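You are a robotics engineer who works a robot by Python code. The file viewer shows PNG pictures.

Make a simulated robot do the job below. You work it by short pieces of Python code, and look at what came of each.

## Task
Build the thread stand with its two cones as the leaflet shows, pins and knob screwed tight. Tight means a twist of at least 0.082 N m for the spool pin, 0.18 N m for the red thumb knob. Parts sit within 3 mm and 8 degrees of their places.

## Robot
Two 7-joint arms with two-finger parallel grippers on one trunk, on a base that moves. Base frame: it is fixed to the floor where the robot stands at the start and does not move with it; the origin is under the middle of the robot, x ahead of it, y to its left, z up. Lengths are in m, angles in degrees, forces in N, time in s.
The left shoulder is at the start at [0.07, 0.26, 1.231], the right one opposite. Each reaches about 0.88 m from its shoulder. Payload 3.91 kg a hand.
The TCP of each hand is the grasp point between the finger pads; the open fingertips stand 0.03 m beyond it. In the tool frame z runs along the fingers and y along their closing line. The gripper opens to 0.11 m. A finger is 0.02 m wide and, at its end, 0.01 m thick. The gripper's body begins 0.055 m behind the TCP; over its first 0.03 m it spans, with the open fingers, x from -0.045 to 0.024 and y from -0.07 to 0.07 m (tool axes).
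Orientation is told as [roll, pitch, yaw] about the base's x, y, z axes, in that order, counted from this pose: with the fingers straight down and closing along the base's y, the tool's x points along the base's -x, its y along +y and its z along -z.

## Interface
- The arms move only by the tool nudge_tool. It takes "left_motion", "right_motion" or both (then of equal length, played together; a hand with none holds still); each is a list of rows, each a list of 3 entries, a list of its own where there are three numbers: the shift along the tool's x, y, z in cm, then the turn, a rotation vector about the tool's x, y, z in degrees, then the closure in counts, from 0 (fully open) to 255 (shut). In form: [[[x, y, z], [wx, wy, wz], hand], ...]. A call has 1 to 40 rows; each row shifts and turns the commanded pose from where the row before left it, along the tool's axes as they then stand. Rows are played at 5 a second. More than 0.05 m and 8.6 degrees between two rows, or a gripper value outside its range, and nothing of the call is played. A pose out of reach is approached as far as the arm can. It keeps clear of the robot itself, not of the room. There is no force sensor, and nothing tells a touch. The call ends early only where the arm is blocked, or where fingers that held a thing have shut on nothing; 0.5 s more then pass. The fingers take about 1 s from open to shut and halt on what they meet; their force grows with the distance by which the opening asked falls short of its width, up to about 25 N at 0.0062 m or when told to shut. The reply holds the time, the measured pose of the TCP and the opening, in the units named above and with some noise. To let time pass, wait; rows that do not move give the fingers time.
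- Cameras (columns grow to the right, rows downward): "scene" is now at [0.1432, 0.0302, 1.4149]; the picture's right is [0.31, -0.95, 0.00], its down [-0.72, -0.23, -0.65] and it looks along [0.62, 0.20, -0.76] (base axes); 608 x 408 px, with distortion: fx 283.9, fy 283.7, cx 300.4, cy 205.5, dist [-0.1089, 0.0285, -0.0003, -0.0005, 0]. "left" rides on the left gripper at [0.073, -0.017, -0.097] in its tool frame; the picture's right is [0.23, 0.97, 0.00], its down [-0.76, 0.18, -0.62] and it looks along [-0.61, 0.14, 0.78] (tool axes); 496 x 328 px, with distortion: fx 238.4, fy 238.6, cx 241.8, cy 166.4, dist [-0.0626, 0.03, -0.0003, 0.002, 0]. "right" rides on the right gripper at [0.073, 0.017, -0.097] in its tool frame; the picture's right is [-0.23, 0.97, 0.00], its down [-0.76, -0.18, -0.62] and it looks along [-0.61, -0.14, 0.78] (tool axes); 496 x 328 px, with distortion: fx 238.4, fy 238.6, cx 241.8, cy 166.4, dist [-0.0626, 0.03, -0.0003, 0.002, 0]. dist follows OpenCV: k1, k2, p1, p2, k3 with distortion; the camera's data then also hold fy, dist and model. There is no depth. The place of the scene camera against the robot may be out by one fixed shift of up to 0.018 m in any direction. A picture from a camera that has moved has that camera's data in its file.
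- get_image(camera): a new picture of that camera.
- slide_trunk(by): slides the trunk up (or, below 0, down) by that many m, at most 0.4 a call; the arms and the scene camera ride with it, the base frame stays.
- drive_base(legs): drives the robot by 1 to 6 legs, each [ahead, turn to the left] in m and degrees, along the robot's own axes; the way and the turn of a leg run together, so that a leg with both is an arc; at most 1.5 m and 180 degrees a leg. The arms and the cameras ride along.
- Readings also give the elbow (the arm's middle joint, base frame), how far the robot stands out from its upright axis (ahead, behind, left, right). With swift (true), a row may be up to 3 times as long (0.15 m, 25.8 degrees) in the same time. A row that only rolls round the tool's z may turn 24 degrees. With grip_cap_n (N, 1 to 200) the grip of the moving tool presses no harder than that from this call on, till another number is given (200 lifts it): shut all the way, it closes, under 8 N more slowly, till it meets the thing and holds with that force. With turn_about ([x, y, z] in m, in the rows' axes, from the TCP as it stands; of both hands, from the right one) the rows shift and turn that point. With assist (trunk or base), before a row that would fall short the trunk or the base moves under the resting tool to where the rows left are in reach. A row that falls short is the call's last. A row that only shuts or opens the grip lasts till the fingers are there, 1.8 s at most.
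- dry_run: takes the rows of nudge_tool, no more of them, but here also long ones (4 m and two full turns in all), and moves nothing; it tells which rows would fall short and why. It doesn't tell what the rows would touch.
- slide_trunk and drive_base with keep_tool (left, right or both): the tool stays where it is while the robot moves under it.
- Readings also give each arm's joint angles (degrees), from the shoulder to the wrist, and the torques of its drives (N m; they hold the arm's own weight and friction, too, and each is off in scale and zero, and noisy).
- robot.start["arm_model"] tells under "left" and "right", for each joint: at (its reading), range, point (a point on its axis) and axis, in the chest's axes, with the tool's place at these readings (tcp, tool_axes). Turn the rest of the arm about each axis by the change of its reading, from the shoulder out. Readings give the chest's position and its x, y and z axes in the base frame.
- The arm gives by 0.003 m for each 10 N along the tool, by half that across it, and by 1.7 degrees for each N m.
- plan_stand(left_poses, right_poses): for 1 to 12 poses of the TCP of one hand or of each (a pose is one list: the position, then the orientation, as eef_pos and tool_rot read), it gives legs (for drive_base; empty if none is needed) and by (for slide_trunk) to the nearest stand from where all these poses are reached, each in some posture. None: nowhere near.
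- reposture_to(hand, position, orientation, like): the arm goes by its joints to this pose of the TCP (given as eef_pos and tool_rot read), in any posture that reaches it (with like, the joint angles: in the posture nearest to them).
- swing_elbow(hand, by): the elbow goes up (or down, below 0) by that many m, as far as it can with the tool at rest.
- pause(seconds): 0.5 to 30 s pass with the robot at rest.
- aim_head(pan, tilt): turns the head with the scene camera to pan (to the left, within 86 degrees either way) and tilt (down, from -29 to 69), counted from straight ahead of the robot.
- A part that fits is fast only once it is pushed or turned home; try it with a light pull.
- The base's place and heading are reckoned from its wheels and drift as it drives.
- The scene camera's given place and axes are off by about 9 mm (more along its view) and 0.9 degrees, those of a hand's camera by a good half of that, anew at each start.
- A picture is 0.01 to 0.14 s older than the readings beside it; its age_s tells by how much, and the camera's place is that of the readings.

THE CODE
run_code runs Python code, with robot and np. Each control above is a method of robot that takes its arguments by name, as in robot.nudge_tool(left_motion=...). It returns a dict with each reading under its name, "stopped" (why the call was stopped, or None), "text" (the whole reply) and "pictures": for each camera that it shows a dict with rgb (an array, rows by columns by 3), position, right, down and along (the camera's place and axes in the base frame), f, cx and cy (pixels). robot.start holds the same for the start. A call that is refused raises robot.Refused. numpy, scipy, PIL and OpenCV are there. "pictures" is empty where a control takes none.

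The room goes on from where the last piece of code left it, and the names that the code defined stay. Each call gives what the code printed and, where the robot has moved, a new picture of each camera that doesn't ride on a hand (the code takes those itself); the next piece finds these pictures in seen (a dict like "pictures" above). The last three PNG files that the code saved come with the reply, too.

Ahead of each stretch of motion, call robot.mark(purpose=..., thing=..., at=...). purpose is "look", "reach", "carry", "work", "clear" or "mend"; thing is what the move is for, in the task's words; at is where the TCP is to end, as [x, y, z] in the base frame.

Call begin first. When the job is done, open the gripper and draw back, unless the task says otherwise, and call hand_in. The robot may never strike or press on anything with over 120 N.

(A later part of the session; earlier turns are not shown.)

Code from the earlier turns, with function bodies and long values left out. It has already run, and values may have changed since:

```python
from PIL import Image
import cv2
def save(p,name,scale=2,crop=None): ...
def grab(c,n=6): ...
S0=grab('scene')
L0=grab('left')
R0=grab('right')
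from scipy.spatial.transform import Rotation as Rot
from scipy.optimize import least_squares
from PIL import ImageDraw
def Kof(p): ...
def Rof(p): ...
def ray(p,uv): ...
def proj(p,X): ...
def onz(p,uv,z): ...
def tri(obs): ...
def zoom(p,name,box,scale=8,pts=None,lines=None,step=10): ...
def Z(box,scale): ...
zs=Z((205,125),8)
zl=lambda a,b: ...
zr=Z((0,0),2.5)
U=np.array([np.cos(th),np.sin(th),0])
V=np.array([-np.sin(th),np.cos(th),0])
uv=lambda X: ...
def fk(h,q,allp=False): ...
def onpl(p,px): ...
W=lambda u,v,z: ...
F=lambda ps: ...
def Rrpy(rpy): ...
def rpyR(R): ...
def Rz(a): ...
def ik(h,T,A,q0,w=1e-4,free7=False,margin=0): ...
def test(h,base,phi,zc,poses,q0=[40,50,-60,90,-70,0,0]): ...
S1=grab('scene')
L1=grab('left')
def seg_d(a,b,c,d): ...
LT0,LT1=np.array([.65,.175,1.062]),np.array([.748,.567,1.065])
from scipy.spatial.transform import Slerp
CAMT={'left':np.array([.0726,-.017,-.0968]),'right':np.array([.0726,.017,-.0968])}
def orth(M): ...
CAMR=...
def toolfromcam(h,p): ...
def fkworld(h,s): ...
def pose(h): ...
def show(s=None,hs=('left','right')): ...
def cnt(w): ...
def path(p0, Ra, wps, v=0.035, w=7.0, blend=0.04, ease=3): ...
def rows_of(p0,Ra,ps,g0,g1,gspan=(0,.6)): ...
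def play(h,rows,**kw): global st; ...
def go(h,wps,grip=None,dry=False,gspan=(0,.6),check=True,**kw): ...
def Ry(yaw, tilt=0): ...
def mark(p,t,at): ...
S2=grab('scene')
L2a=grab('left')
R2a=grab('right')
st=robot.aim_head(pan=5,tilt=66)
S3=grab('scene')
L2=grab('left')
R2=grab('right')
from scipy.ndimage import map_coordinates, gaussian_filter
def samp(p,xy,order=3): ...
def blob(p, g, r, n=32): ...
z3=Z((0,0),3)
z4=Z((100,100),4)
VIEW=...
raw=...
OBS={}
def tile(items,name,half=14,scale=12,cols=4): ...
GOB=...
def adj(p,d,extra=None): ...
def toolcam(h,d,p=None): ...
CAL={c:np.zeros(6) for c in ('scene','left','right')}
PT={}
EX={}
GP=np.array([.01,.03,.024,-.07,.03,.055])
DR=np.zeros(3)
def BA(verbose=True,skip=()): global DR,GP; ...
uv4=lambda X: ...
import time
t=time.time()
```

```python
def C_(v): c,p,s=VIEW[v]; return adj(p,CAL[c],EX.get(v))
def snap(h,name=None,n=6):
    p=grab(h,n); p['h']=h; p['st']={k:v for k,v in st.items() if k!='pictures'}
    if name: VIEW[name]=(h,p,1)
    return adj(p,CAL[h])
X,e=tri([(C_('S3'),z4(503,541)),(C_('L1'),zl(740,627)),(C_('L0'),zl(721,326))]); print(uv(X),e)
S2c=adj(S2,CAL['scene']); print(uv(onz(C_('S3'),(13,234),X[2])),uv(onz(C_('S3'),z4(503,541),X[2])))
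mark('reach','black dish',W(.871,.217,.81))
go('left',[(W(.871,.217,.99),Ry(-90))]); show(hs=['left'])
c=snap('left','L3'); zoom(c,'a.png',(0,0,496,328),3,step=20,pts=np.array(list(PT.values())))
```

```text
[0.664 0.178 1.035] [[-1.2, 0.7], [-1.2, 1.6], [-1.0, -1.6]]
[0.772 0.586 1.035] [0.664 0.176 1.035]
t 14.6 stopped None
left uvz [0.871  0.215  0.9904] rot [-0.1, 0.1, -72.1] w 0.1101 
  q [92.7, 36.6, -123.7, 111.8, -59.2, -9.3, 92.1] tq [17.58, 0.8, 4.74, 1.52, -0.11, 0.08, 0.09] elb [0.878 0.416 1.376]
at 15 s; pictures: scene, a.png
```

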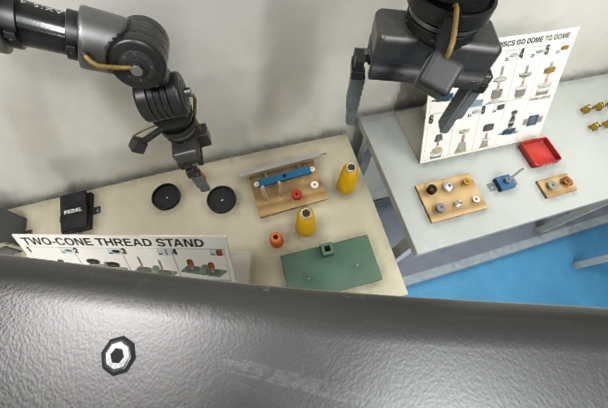

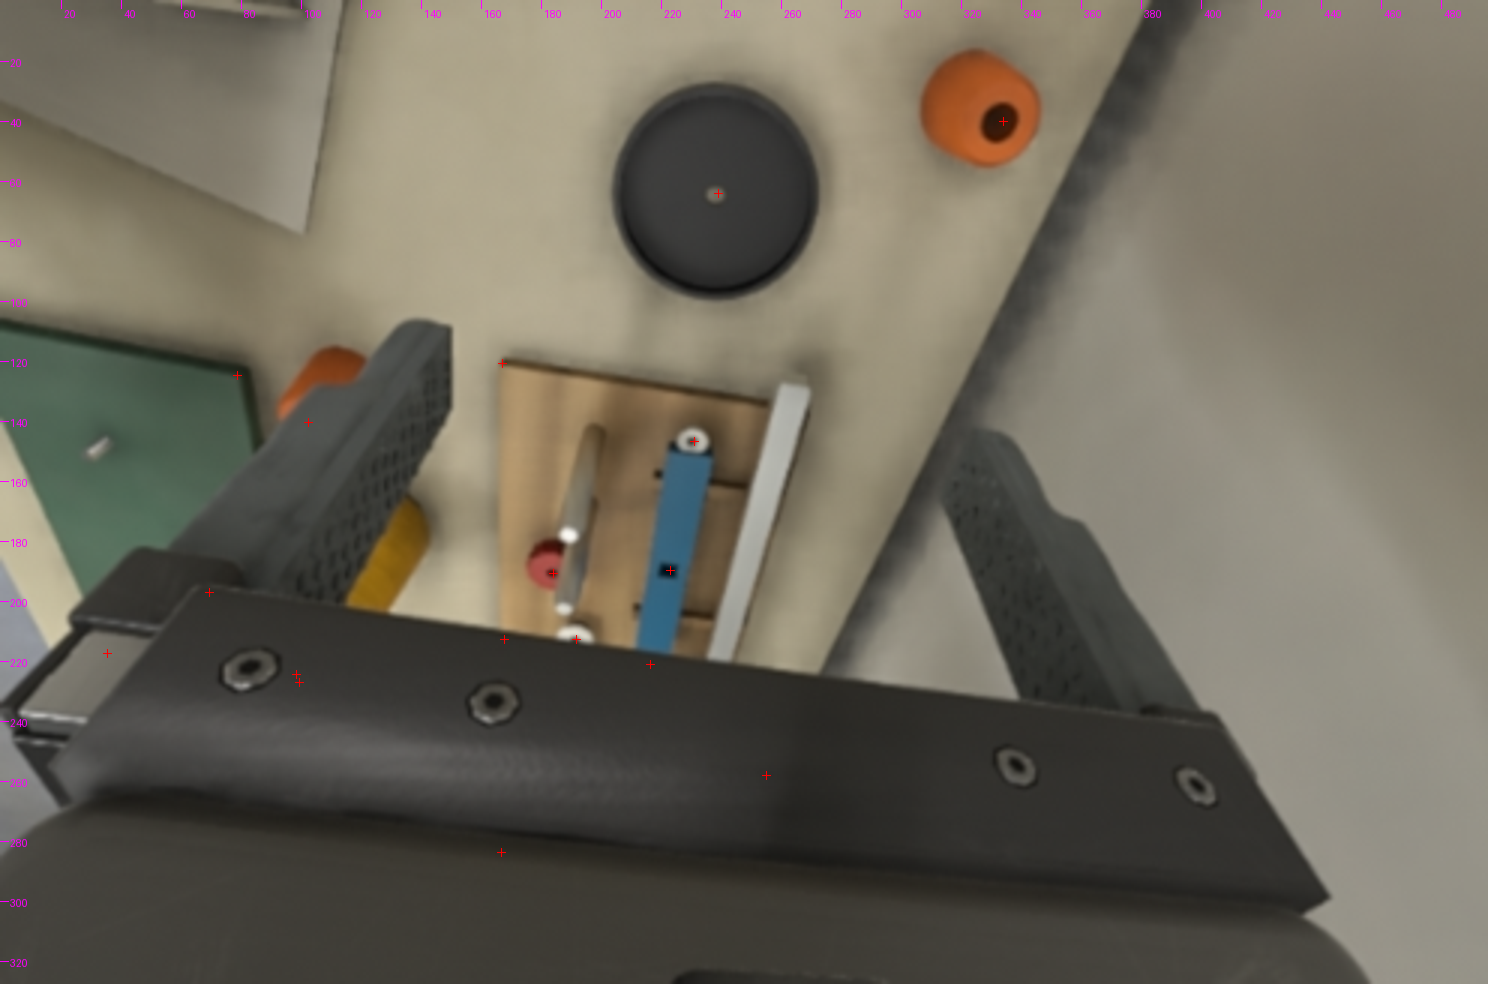

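```python
def addobs(v,d,tol=.8):
    for n,(g,r) in d.items():
        g=np.array(g,float)
        if r>0:
            c,rr=blob(VIEW[v][1],g,r)
            if np.linalg.norm(c-g)>tol: print('far',v,n,c-g,rr); c=g
            OBS[v,n]=(c,.25)
        else: OBS[v,n]=(g,.5)
addobs('L3',dict(d1=(z3(715,194),3),or2=(z3(999,122),6.3),eyeL=(z3(692,441),2),barh=(z3(668,570),2.8),brdNL=(z3(502,362),0),FL=(z3(238,375),0),knob=(z3(551,573),1.5)))
go('left',[(W(.870,.217,.85),Ry(-90))]); show(hs=['left'])
c=snap('left','L4'); BA(False); c=C_('L4'); zoom(c,'a.png',(0,0,496,328),3,step=20,pts=np.array(list(PT.values())))
```

```text
t 16.5 stopped None
left uvz [0.8704 0.2159 0.851 ] rot [-0.1, 0.1, -72.0] w 0.1101 
  q [73.7, 32.5, -122.8, 92.6, -49.0, -15.3, 78.7] tq [18.35, 3.27, 4.31, 2.6, -0.2, 0.11, 0.15] elb [0.866 0.392 1.269]
at 16 s; pictures: scene, a.png
```

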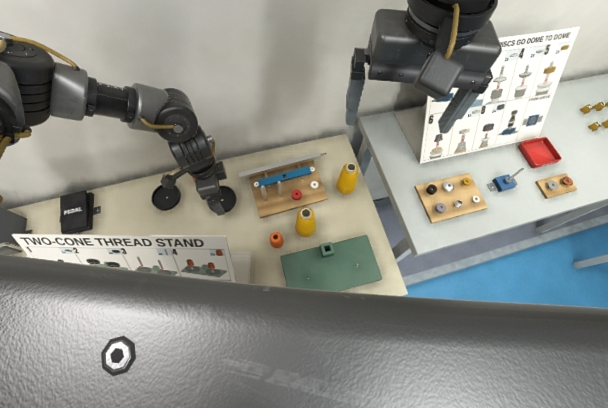

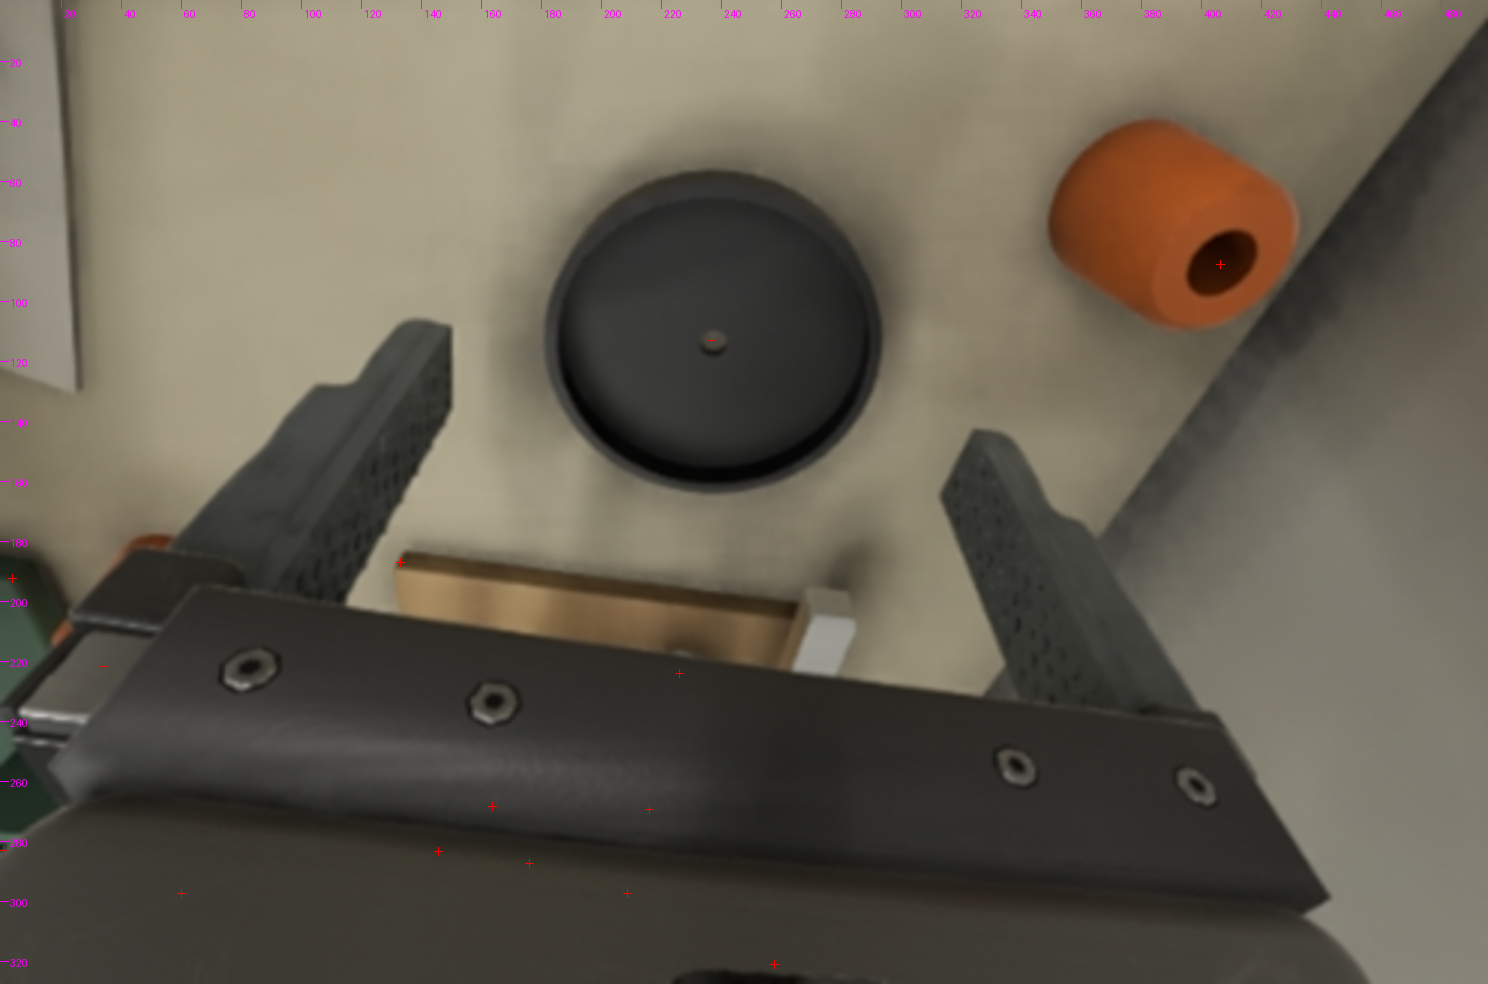

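```python
import warnings; warnings.filterwarnings('ignore')
from scipy.spatial import ConvexHull
def circ(c,r,z=None,a0=0,a1=360,n=72,R=np.eye(3)):
    a=np.radians(np.linspace(a0,a1,n+1)); c=np.array([c[0],c[1],c[2] if z is None else z])
    return c+(r*np.stack([np.cos(a),np.sin(a),0*a],1))@R.T
def hull(cam,pts):
    q=proj(cam,np.concatenate(pts)); v=ConvexHull(q).vertices; return q[np.r_[v,v[0]]]
def resample(pl,step=1.5):
    s=np.r_[0,np.cumsum(np.linalg.norm(np.diff(pl,axis=0),axis=1))]; n=max(int(s[-1]/step),8); t=(np.arange(n)+.5)/n*s[-1]
    I=lambda t:np.stack([np.interp(t,s,pl[:,0]),np.interp(t,s,pl[:,1])],1)
    d=I(t+.3)-I(t-.3); d/=np.linalg.norm(d,axis=1)[:,None]; return I(t),np.stack([d[:,1],-d[:,0]],1)
def sdist(pl,P):
    a=pl[:-1]; d=np.diff(pl,axis=0); l2=(d**2).sum(1)+1e-12; w=P[:,None]-a[None]
    t=np.clip((w*d).sum(2)/l2,0,1); e=w-t[...,None]*d; k=(e**2).sum(2).argmin(1); i=np.arange(len(P))
    return (w[i,k,0]*d[k,1]-w[i,k,1]*d[k,0])/np.sqrt(l2[k])
def edges(cam,pl,rng,keep=None,thr=4):
    P,N=resample(pl); H,Wd=cam['rgb'].shape[:2]
    ok=(P[:,0]>2)&(P[:,0]<Wd-3)&(P[:,1]>2)&(P[:,1]<H-3)
    if keep is not None: ok&=keep(cam,P)
    P,N=P[ok],N[ok]
    if len(P)==0: return P
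    rr=np.arange(-rng,rng+.01,.1); I=samp(cam,P[:,None]+N[:,None]*rr[None,:,None])
    G=np.linalg.norm(gaussian_filter(I,(0,4,0),order=(0,1,0),mode='nearest'),axis=2)*10; k=G.argmax(1)
    ok=(G.max(1)>thr)&(k>2)&(k<len(rr)-3); return (P+N*rr[k][:,None])[ok]
def fit(model,x0,cams,free=None,rngs=(4,2.5,2),keep=None,prior=None,thr=4,pr=True):
    x=dict(x0); free=free or list(x)
    for rng in rngs:
        E=[[edges(c,pl,rng,keep,thr) for pl in model(x,c)] for c in cams]
        def f(v):
            y=dict(x); y.update(zip(free,v))
            r=[sdist(pl,e) for c,Ec in zip(cams,E) for pl,e in zip(model(y,c),Ec) if len(e)]
            if prior: r.append([(y[k]-m)/s for k,(m,s) in prior.items()])
            return np.concatenate(r)
        s=least_squares(f,[x[k] for k in free],loss='cauchy',f_scale=.4,x_scale=.001,max_nfev=25); x.update(zip(free,s.x))
    if pr: print({k:round(float(x[k]),4) for k in free},'n',len(s.fun),'med',np.median(np.abs(s.fun)).round(2))
    fit.E=E; return x
def over(model,x,cams,name,size=640,pad=8,E=True):
    ims=[]
    for i,c in enumerate(cams):
        pls=model(x,c); A=np.concatenate(pls); m=(A.min(0)+A.max(0))/2; hf=int(min((A.max(0)-A.min(0)).max()/2+pad,250)); x0,y0=int(m[0])-hf,int(m[1])-hf; sc=size/(2*hf)
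        im=Image.fromarray(c['rgb']).crop((x0,y0,x0+2*hf,y0+2*hf)).resize((size,size),Image.BICUBIC); d=ImageDraw.Draw(im)
        for pl in pls:
            for u,v in resample(pl,6/sc)[0]:
                a,b=(u-x0+.5)*sc,(v-y0+.5)*sc; d.rectangle([a-.5,b-.5,a+.5,b+.5],fill=(0,255,255))
        ims.append(im)
    cols=min(len(ims),3); out=Image.new('RGB',(size*cols,size*((len(ims)-1)//cols+1)))
    for i,im in enumerate(ims): out.paste(im,(size*(i%cols),size*(i//cols)))
    out.save(name)
addobs('L4',dict(d1=(z3(713,340),4.3),or2=(z3(1222,263),11.3),brdNL=(z3(395,565),0)))
VIEW.pop('S1'); BA()
def m_dish(x,c):
    o=W(x['u'],x['v'],0); return [hull(c,[circ(o,x['r'],x['z0']),circ(o,x['r'],x['z1'])]),proj(c,circ(o,x['ri'],x['z1']))]
cs=[C_(v) for v in ('L4','L3','L2','R2','L1')][:4]
xd=fit(m_dish,dict(u=.87,v=.217,r=.04,ri=.037,z0=.779,z1=.788),cs,thr=2); over(m_dish,xd,cs[:2],'a.png')
```

```text
left [[0.1, 0.0], [0.0, 0.0], [0.3, 0.1], [-0.1, 0.1], [-0.3, 0.0], [-0.0, -0.3], [-0.1, -0.1], [-0.2, -0.1]]
right [[0.0, -0.1], [0.2, 0.1], [0.2, 0.0], [-0.2, -0.3], [-0.0, 0.1], [-0.1, 0.2], [-0.0, 0.0], [-0.2, -0.0]]
S0 rms 0.17 {} [ 0.   0.   0.1  0.4 -0.7 -0. ]
L0 rms 0.10 {} [-0.1  0.2 -0.1  0.5  0.3  0.3]
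L1 rms 0.18 {} [-0.1 -0.1 -0.1 -0.3  0.6 -0.4]
R0 rms 0.32 {'NR': [0.0, 0.7]} [ 0.2 -0.1  0.  -0.4 -0.5 -0.4]
S3 rms 0.14 {} [-0.1 -0.  -0.1 -0.1  0.8  0.1]
L2 rms 0.13 {} [ 0.2 -0.2  0.  -0.6 -0.7 -0.2]
R2 rms 0.17 {} [-0.1  0.1  0.   0.5  0.4  0.2]
L3 rms 0.27 {'brdNL': [-0.8, 0.6]} [ 0.1  0.2  0.2  0.2 -0.1  0.3]
L4 rms 0.27 {} [-0.1 -0.1 -0.1  0.   0.1 -0. ]
scene [-10.9   5.   26.2  -1.1  -3.9   0.3] [2.  2.3 1.3 2.9 2.7 1.8]
left [ 1.1 -1.1 -6.2 12.4  6.7 12.2] [0.2 0.4 0.5 1.3 1.3 1.1]
right [ 2.6  0.2 11.4  4.8  5.6  2.8] [0.2 0.4 0.5 1.4 1.1 1. ]
GP [ 0.0096  0.03    0.0228 -0.0628  0.0248  0.0453] DR [-0.0041  0.0032  0.0003]
FL [0.6648 0.092  0.7892] [0.6 0.7 1.1]
FR [ 0.6602 -0.1457  0.7883] [0.9 0.8 1.4]
NL [0.5439 0.0948 0.7879] [0.7 0.9 1.4]
NR [ 0.5387 -0.1433  0.7884] [1.  0.9 1.7]
barh [0.8855 0.0254 0.8042] [0.5 0.5 1. ]
brdNL [0.787  0.1218 0.7854] [0.5 0.6 1. ]
brdNR [ 0.7943 -0.077   0.7832] [0.9 1.  2.2]
c1 [0.7246 0.0079 0.8898] [0.5 0.5 1.2]
c2 [ 0.818  -0.1394  0.8889] [0.7 0.6 1. ]
d1 [0.8703 0.2166 0.7802] [0.3 0.4 1. ]
d2 [0.9219 0.3749 0.7811] [1.  1.5 3.7]
eyeL [0.8824 0.1092 0.802 ] [0.5 0.4 1. ]
eyeR [ 0.8878 -0.0578  0.8019] [0.8 0.6 1.4]
knob [0.8231 0.0062 0.8002] [0.5 0.5 1. ]
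or1 [0.7096 0.0921 0.817 ] [0.6 0.5 1.2]
or2 [0.9589 0.2718 0.8184] [0.5 0.3 1. ]
sock [ 0.6447 -0.0266  0.8224] [0.7 0.7 1.3]
tabFR [ 1.0026 -0.2063  0.7757] [2.  1.2 2.4]
wash [ 0.8401 -0.0512  0.7959] [0.7 0.5 1.1]
{'u': 0.8703, 'v': 0.2165, 'r': 0.0416, 'ri': 0.0387, 'z0': 0.779, 'z1': 0.7907} n 1044 med 0.2
at 16 s; pictures: a.png
```

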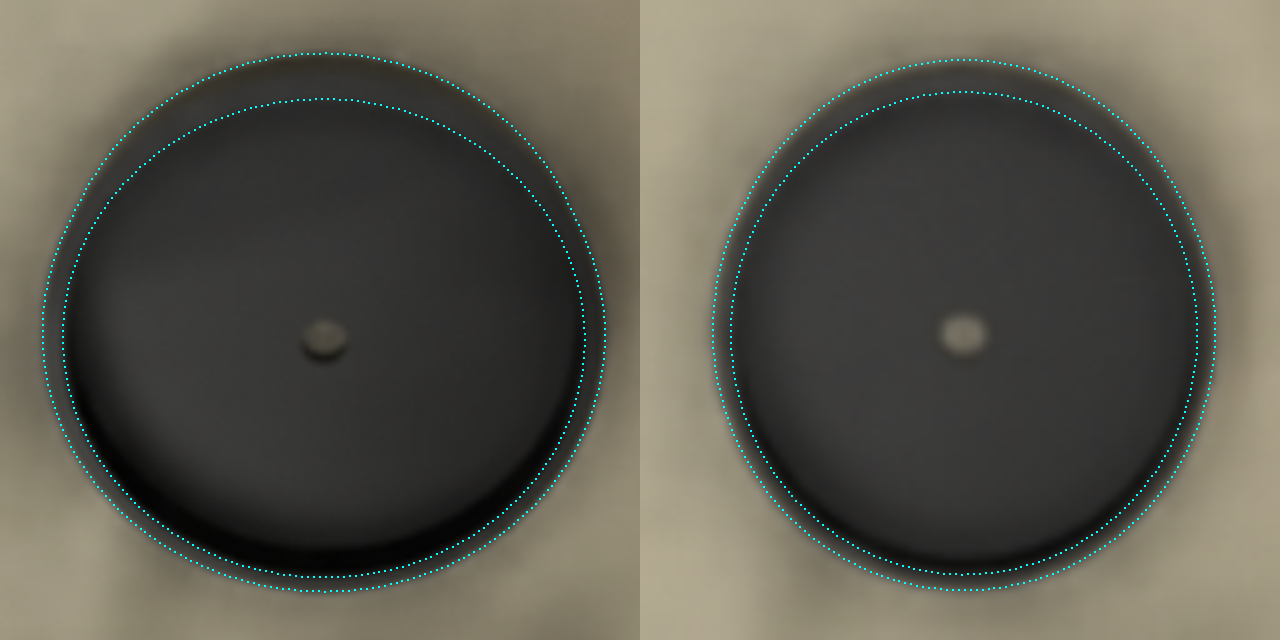

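```python
def grip(h,g,cap=None,n=1):
    return play(h,[[[0,0,0],[0,0,0],int(g)]]*n,**({'grip_cap_n':cap} if cap else {}))
def tp(h):
    p,R=pose(h); return uv4(p),(rpyR(R)-[0,0,18]).round(2)
def tcam(c):   # the picture with its camera placed in a hand-fixed frame (TCP origin, z up when fingers down)
    h=c['h']; q=toolcam(h,CAL[h],c); Rw=Ry(0)
    for k in ('position','right','down','along'): q[k]=Rw@q[k]
    return q
print(tp('left'))
go('left',[(W(.8703,.2165,.8118),Ry(-90))],grip=cnt(.098),v=.02)
c0=snap('left','L5'); print(tp('left'))
grip('left',255,cap=14); show(hs=['left']); print(tp('left'))
c=snap('left','L6')
def nofing(c,P):
    w=c['st'][c['h']+'_gripper_width']/2; q=toolcam(c['h'],CAL[c['h']],c); ok=np.ones(len(P),bool)
    polys=[hull(q,[np.array([[x,s*y,z] for x in (-.0115,.0115) for y,z in ((w-.001,.0315),(w+.012,.0315),(w+.018,.005),(w+.018,-.056),(w-.001,-.056))])]) for s in (-1,1)]
    e=proj(q,[[.025,y,-.054] for y in np.linspace(-.07,.07,9)]); polys.append(np.r_[e,[[600,500],[-100,500]]])
    for pl in polys: ok&=np.array([cv2.pointPolygonTest(pl.astype(np.float32),(float(a),float(b)),False)<0 for a,b in P])
    return ok
x5=fit(m_dish,xd,[c0,C_('L4'),C_('L3')],keep=nofing,thr=2)
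xh=fit(m_dish,dict(x5,u=0,v=0,z0=-.0328,z1=-.021),[tcam(c)],free=['u','v','z0','z1'],keep=nofing,thr=2); over(m_dish,xh,[tcam(c)],'a.png',size=900)
```

```text
(array([0.8708, 0.2176, 0.8513]), array([ -0.11,   0.04, -89.98]))
(array([0.8708, 0.2175, 0.8119]), array([ -0.09,   0.1 , -90.  ]))
t 18.9 stopped None
left uvz [0.8714 0.2162 0.8121] rot [0.3, 0.0, -72.0] w 0.0837 
  q [68.8, 30.5, -122.9, 85.8, -45.0, -15.6, 74.8] tq [18.17, 2.25, 3.97, 0.99, -0.36, 0.25, 0.16] elb [0.856 0.384 1.241]
(array([0.8712, 0.2167, 0.8114]), array([  0.35,  -0.04, -90.02]))
{'u': 0.8705, 'v': 0.2163, 'r': 0.0418, 'ri': 0.0387, 'z0': 0.7788, 'z1': 0.7903} n 1242 med 0.19
{'u': 0.0023, 'v': 0.0002, 'z0': -0.0329, 'z1': -0.0213} n 450 med 0.1
at 19 s; pictures: scene, a.png
```

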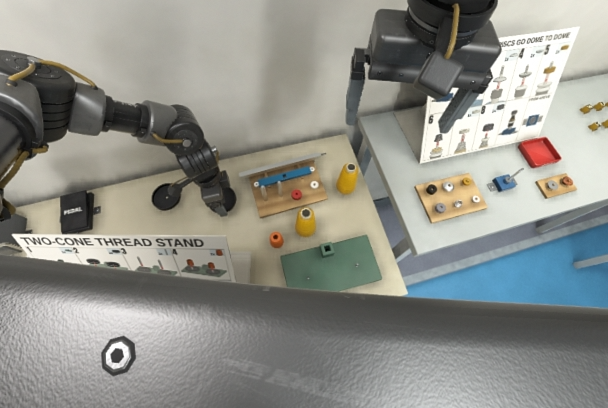

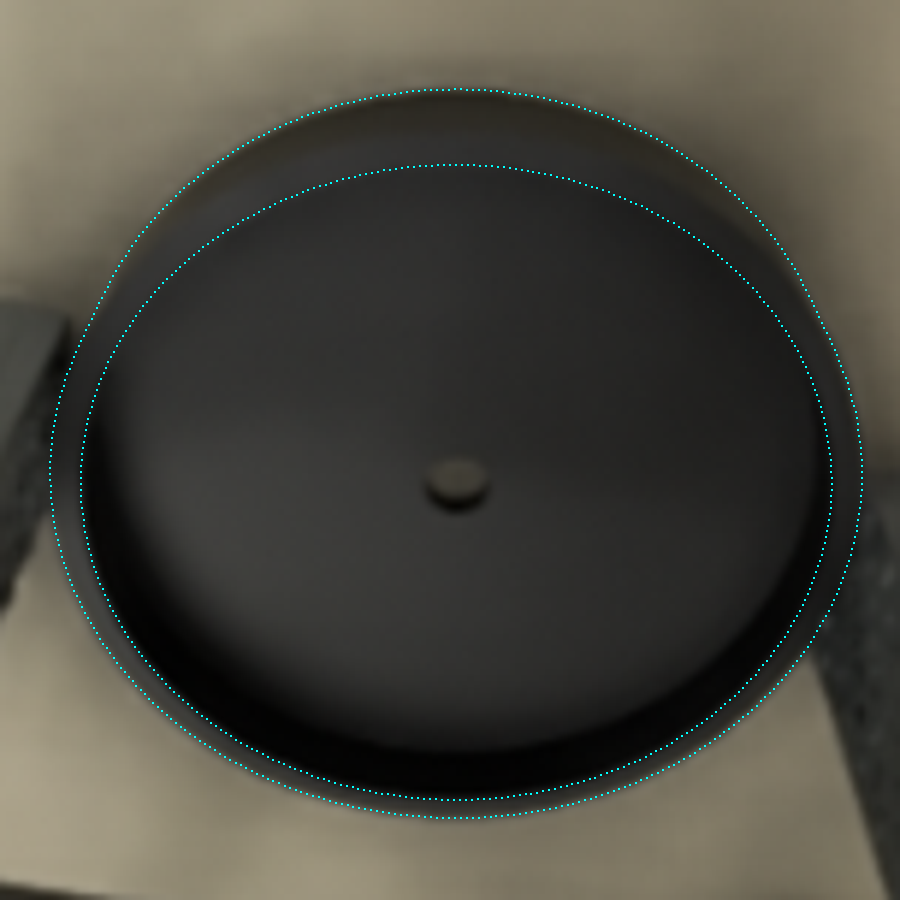

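```python
VIEW.pop('L5'); VIEW.pop('L6')
mark('carry','black dish',W(.587,-.098,.825))
go('left',[(W(.87,.21,.915),Ry(-105)),(W(.82,.10,.96),Ry(-160)),(W(.70,.03,.965),Ry(-215)),(W(.62,.02,.96),Ry(-250))],w=8); show(hs=['left'])
c=snap('left','L5'); zoom(c,'a.png',(0,0,496,328),3,step=20,pts=np.array(list(PT.values())))
xh=fit(m_dish,xh,[tcam(c)],free=['u','v','z0','z1'],keep=nofing,thr=2)
```

```text
DRY 25 left hand would fall short: row 20, 21, 22, 23, 24 (row 20: the arm would meet the other arm; short by 0.017 m and 8.0 degrees; another posture of the arm reaches the last pose; with assist the robot looks for a place from which the rows are in reach)
Traceback (most recent call last):
  File "code19", line 4, in <module>
    go('left',[(W(.87,.21,.915),Ry(-105)),(W(.82,.10,.96),Ry(-160)),(W(.70,.03,.965),Ry(-215)),(W(.62,.02,.96),Ry(-250))],w=8); show(hs=['left'])
    ~~^^^^^^^^^^^^^^^^^^^^^^^^^^^^^^^^^^^^^^^^^^^^^^^^^^^^^^^^^^^^^^^^^^^^^^^^^^^^^^^^^^^^^^^^^^^^^^^^^^^^^^^^^^^^^^^^^^^^^^^^
  File "code11", line 54, in go
    if not dry: raise Exception('not in reach')
                ^^^^^^^^^^^^^^^^^^^^^^^^^^^^^^^
Exception: not in reach
at 19 s; pictures: scene
```

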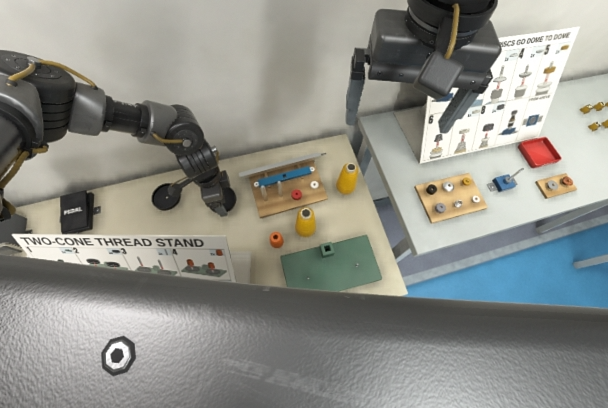

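```python
def sim(h,wps,q0=None,start=None,dz=0,pr=True,**kw):
    p0,Ra=start or pose(h); q=np.array(st[h+'_joint angles'] if q0 is None else q0,float); C=orth(np.array(st['chest axes']).T); cp=np.array(st['chest position'])+[0,0,dz]
    ps=path(p0,Ra,wps,**kw); emax=0; dmin=9; Q=[]
    for p,R,f in ps:
        q,e=ik(h,C.T@(p-cp),C.T@R,q,w=2e-4,margin=.4); emax=max(emax,e); Q.append(q)
        pts=[uv4(C@a+cp) for a in fk(h,q,True)[2]]
        dmin=min(dmin,*[seg_d(pts[a],pts[b],LT0,LT1) for a,b in ((1,3),(3,4),(4,6))])
    if pr: print(h,len(ps),'rows; q',q.round(0),'err %.3f'%emax,'elbow',pts[3].round(2),'leaflet %.2f'%dmin,'\n    min',np.min(Q,0).round(0),'max',np.max(Q,0).round(0))
    return q
def Rt(yaw,tilt,roll): return Ry(yaw,tilt)@Rz(roll)
for p,a in [((.45,-.22,.88),(50,40,0)),((.45,-.22,.88),(50,55,90)),((.45,-.22,.88),(50,70,179)),((.45,-.22,.88),(45,65,140))]:
    wp=[(W(.47,-.27,1.05),Slerp([0,1],Rot.from_matrix([pose('right')[1],Rt(*a)]))(.6).as_matrix()),(W(*p),Rt(*a))]
    print(a); sim('right',wp); go('right',wp,dry=True)
    q=toolcam('right',CAL['right']); print(proj(q,(np.array([W(.587,-.098,.8),W(.587,.045,.8)])-W(*p))@Rt(*a)).round(0),uv(W(*p)+Rt(*a)@q['position']))
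```

```text
(50, 40, 0)
right 19 rows; q [  51.   21. -147.  133.  -84. -108. -172.] err 1.366 elbow [ 0.54 -0.36  1.14] leaflet 0.39 
    min [  51.    6. -147.  128.  -84. -108. -172.] max [ 143.   32.  -85.  144.  -21.   24. -153.]
DRY 19 right hand would fall short: row 5, 6, 7, 8, 9, 10, 11, 12, 13, 14, 15, 16, 17, 18, 19 (row 5: joint 4 at its end (1 is at the shoulder); short by 0.032 m and 4.0 degrees; another posture of the arm reaches the last pose; with assist the robot looks for a place from which the rows are in reach)
[[234. 135.]
 [300. 145.]] [ 0.368 -0.29   0.906]
(50, 55, 90)
right 19 rows; q [  15.   48.  -61.  144.  -84.  -60. -172.] err 1.541 elbow [ 0.32 -0.43  1.12] leaflet 0.43 
    min [  15.   13. -147.  128.  -84.  -60. -172.] max [ 141.   64.  -58.  144.  -20.   24. -148.]
DRY 19 right hand would fall short: row 5, 6, 7, 8, 9, 10, 11, 12, 13, 14, 15, 16, 17, 18 (row 5: joint 4 at its end (1 is at the shoulder); short by 0.031 m and 3.0 degrees; another posture of the arm reaches the last pose; with assist the robot looks for a place from which the rows are in reach)
[[276.  73.]
 [307. -36.]] [ 0.361 -0.226  0.945]
(50, 70, 179)
right 21 rows; q [  34.   61. -135.  100.   45.   27. -148.] err 0.099 elbow [ 0.31 -0.49  1.2 ] leaflet 0.43 
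    min [  34.   15. -147.  100.  -83.    5. -172.] max [ 133.   87.  -85.  144.   45.   27. -140.]
DRY 21 right hand would fall short: row 7, 8 (row 7: joint 3, 4 at its end (1 is at the shoulder); short by 0.032 m and 7.0 degrees; another posture of the arm reaches the last pose; with assist the robot looks for a place from which the rows are in reach)
[[263.  63.]
 [191.  32.]] [ 0.424 -0.277  0.971]
(45, 65, 140)
right 19 rows; q [  37.   55. -147.   94.   62.   23. -172.] err 0.956 elbow [ 0.34 -0.48  1.18] leaflet 0.43 
    min [ -26.   15. -147.   94.  -84.  -13. -172.] max [ 139.   75.   15.  144.   62.   26. -142.]
DRY 19 right hand would fall short: row 5, 6, 7, 8, 9, 10, 11, 12, 13 (row 5: joint 3, 4 at its end (1 is at the shoulder); short by 0.011 m and 2.0 degrees; another posture of the arm reaches the last pose; with assist the robot looks for a place from which the rows are in reach)
[[248.  57.]
 [191. -32.]] [ 0.392 -0.238  0.973]
at 19 s; pictures: scene
```

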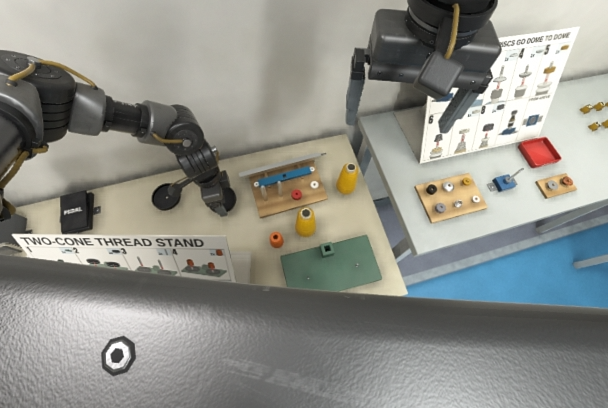

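```python
Rf=Rt(52,75,179); pf=W(.465,-.215,.87)
wp=[(W(.60,-.23,1.06),Slerp([0,1],Rot.from_matrix([pose('right')[1],Rf]))(.5).as_matrix()),(pf,Rf)]
sim('right',wp)
mark('clear','thread stand',pf)
go('right',wp,w=8)
mark('carry','black dish',W(.587,-.098,.825))
go('left',[(W(.87,.21,.915),Ry(-105)),(W(.82,.10,.96),Ry(-160)),(W(.70,.03,.965),Ry(-215)),(W(.62,.02,.96),Ry(-250))],w=8); show()
c=snap('left','L5'); zoom(c,'a.png',(0,0,496,328),3,step=20,pts=np.array(list(PT.values())))
xh=fit(m_dish,xh,[tcam(c)],free=['u','v','z0','z1'],keep=nofing,thr=2)
cr=snap('right','R5'); zoom(cr,'b.png',(100,0,400,170),5,step=20,pts=np.array(list(PT.values())))
```

```text
right 21 rows; q [  12.   63.  -97.   96.   23.   37. -155.] err 0.000 elbow [ 0.25 -0.47  1.19] leaflet 0.43 
    min [  12.   15. -100.   96.  -83.    9. -169.] max [ 113.   72.  -86.  135.   23.   37. -148.]
t 28.7 stopped None
left uvz [0.6199 0.0189 0.9615] rot [0.1, -0.1, 128.2] w 0.0833 
  q [84.1, -12.0, -121.7, 117.4, -64.9, -18.6, -12.8] tq [14.98, 0.14, 4.5, 2.09, -0.15, 0.13, 0.13] elb [0.814 0.11  1.328]
right uvz [ 0.4627 -0.2143  0.8698] rot [4.5, 75.1, -105.4] w 0.1099 
  q [19.7, 61.9, -109.5, 95.4, 31.8, 36.0, -151.3] tq [4.24, 16.9, 1.58, 5.35, 1.06, 1.02, 0.19] elb [ 0.273 -0.475  1.185]
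{'u': 0.0023, 'v': 0.0002, 'z0': -0.0329, 'z1': -0.0212} n 444 med 0.14
at 29 s; pictures: scene, a.png, b.png
```

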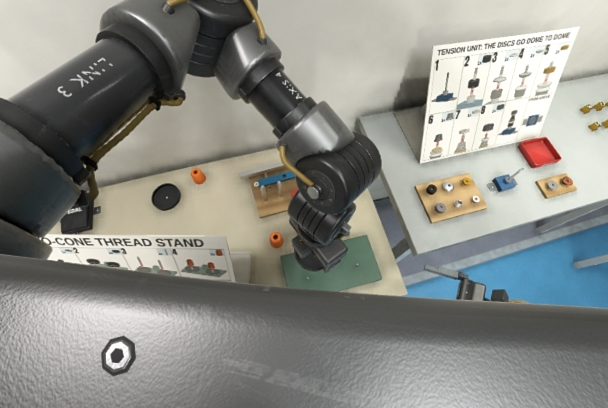

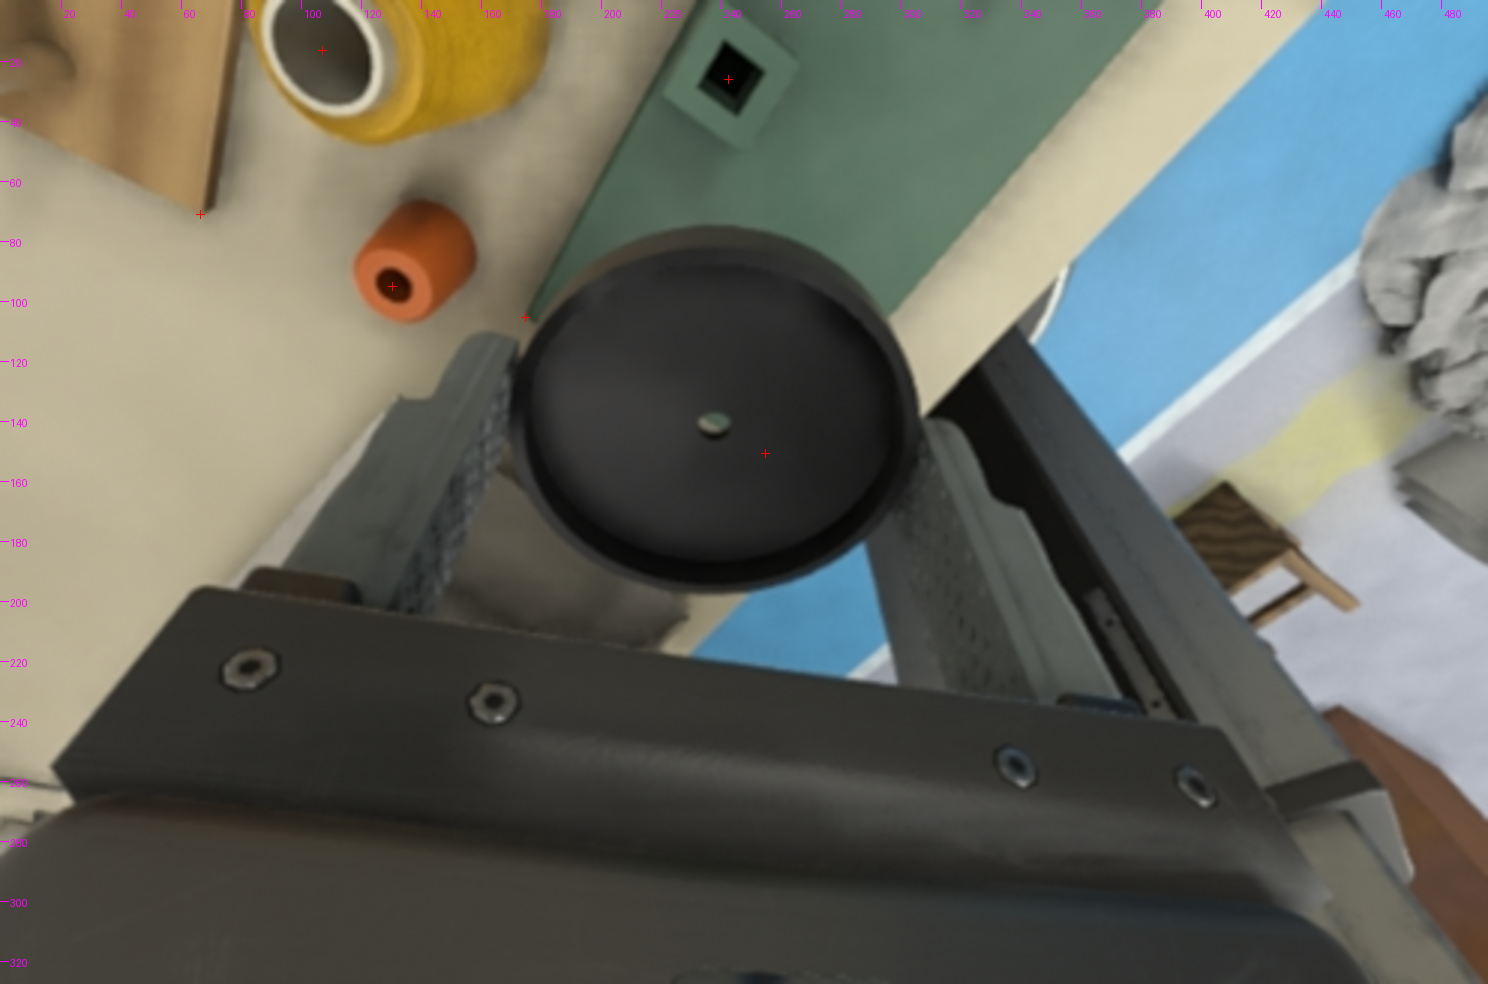

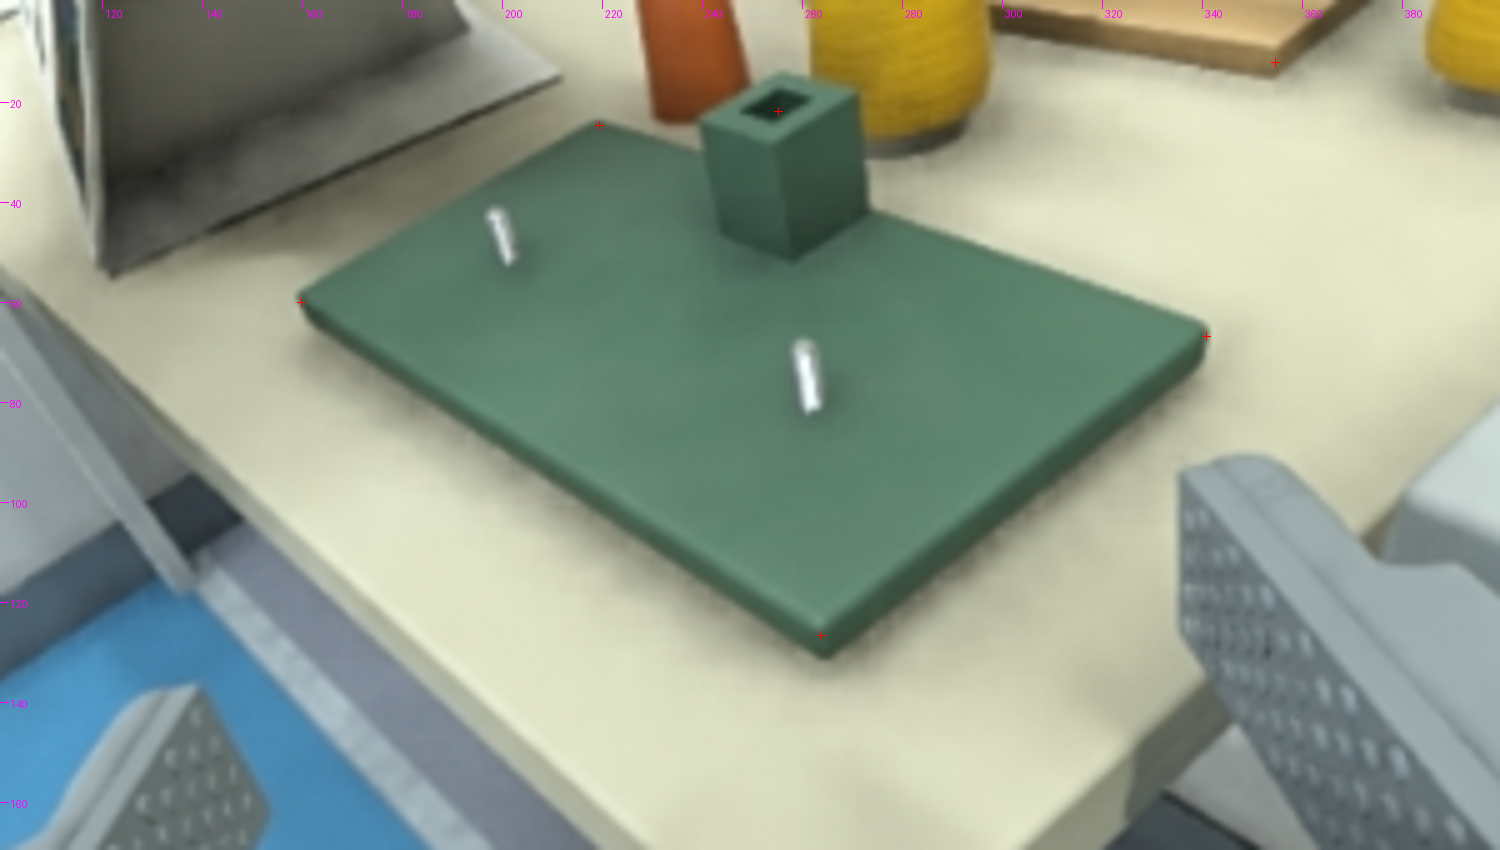

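```python
z5=Z((100,0),5)
addobs('L5',dict(or1=(z3(394,285),6),sock=(z3(731,78),0),brdNL=(z3(204,212),0)))
addobs('R5',dict(sock=(z5(776,104),0),FL=(z5(598,121),0),FR=(z5(1206,326),0),NL=(z5(299,294),0),NR=(z5(822,629),0),brdNR=(z5(1277,50),0)))
sim('left',[(W(.59,-.04,.90),Ry(-270)),(W(.587,-.048,.868),Ry(-270)),(W(.587,-.098,.85),Ry(-270)),(W(.587,-.098,.82),Ry(-270))])
go('left',[(W(.59,-.04,.90),Ry(-270)),(W(.587,-.048,.868),Ry(-270)),(W(.587,-.098,.85),Ry(-270)),(W(.587,-.098,.82),Ry(-270))],dry=True)
go('left',[(W(.59,-.035,.90),Ry(-268)),(W(.587,-.048,.868),Ry(-270))]); show(hs=['left'])
c=snap('left','L6'); zoom(c,'a.png',(0,0,496,328),3,step=20,pts=np.array(list(PT.values())))
cr=snap('right','R6'); zoom(cr,'b.png',(100,0,400,170),5,step=20)
```

```text
left 10 rows; q [  57.  -23. -119.   69.  -65.  -23.  -65.] err 0.000 elbow [0.71 0.08 1.19] leaflet 0.17 
    min [  57.  -23. -128.   69.  -66.  -23.  -65.] max [  84.  -12. -119.  117.  -59.  -17.  -14.]
DRY 10 left hand would fall short: row 8 (row 8: the arm would meet the robot's body; short by 0.006 m and 0.0 degrees; the last pose is in reach with the trunk moved by -0.1 m; with assist the robot looks for a place from which the rows are in reach)
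t 30.6 stopped None
left uvz [ 0.5862 -0.0473  0.8692] rot [-0.1, 0.5, 107.8] w 0.0833 
  q [65.3, -17.3, -120.0, 91.6, -68.2, -24.5, -49.5] tq [12.91, -4.48, 5.09, 3.37, -0.02, 0.09, 0.17] elb [0.756 0.094 1.22 ]
at 31 s; pictures: scene, a.png, b.png
```

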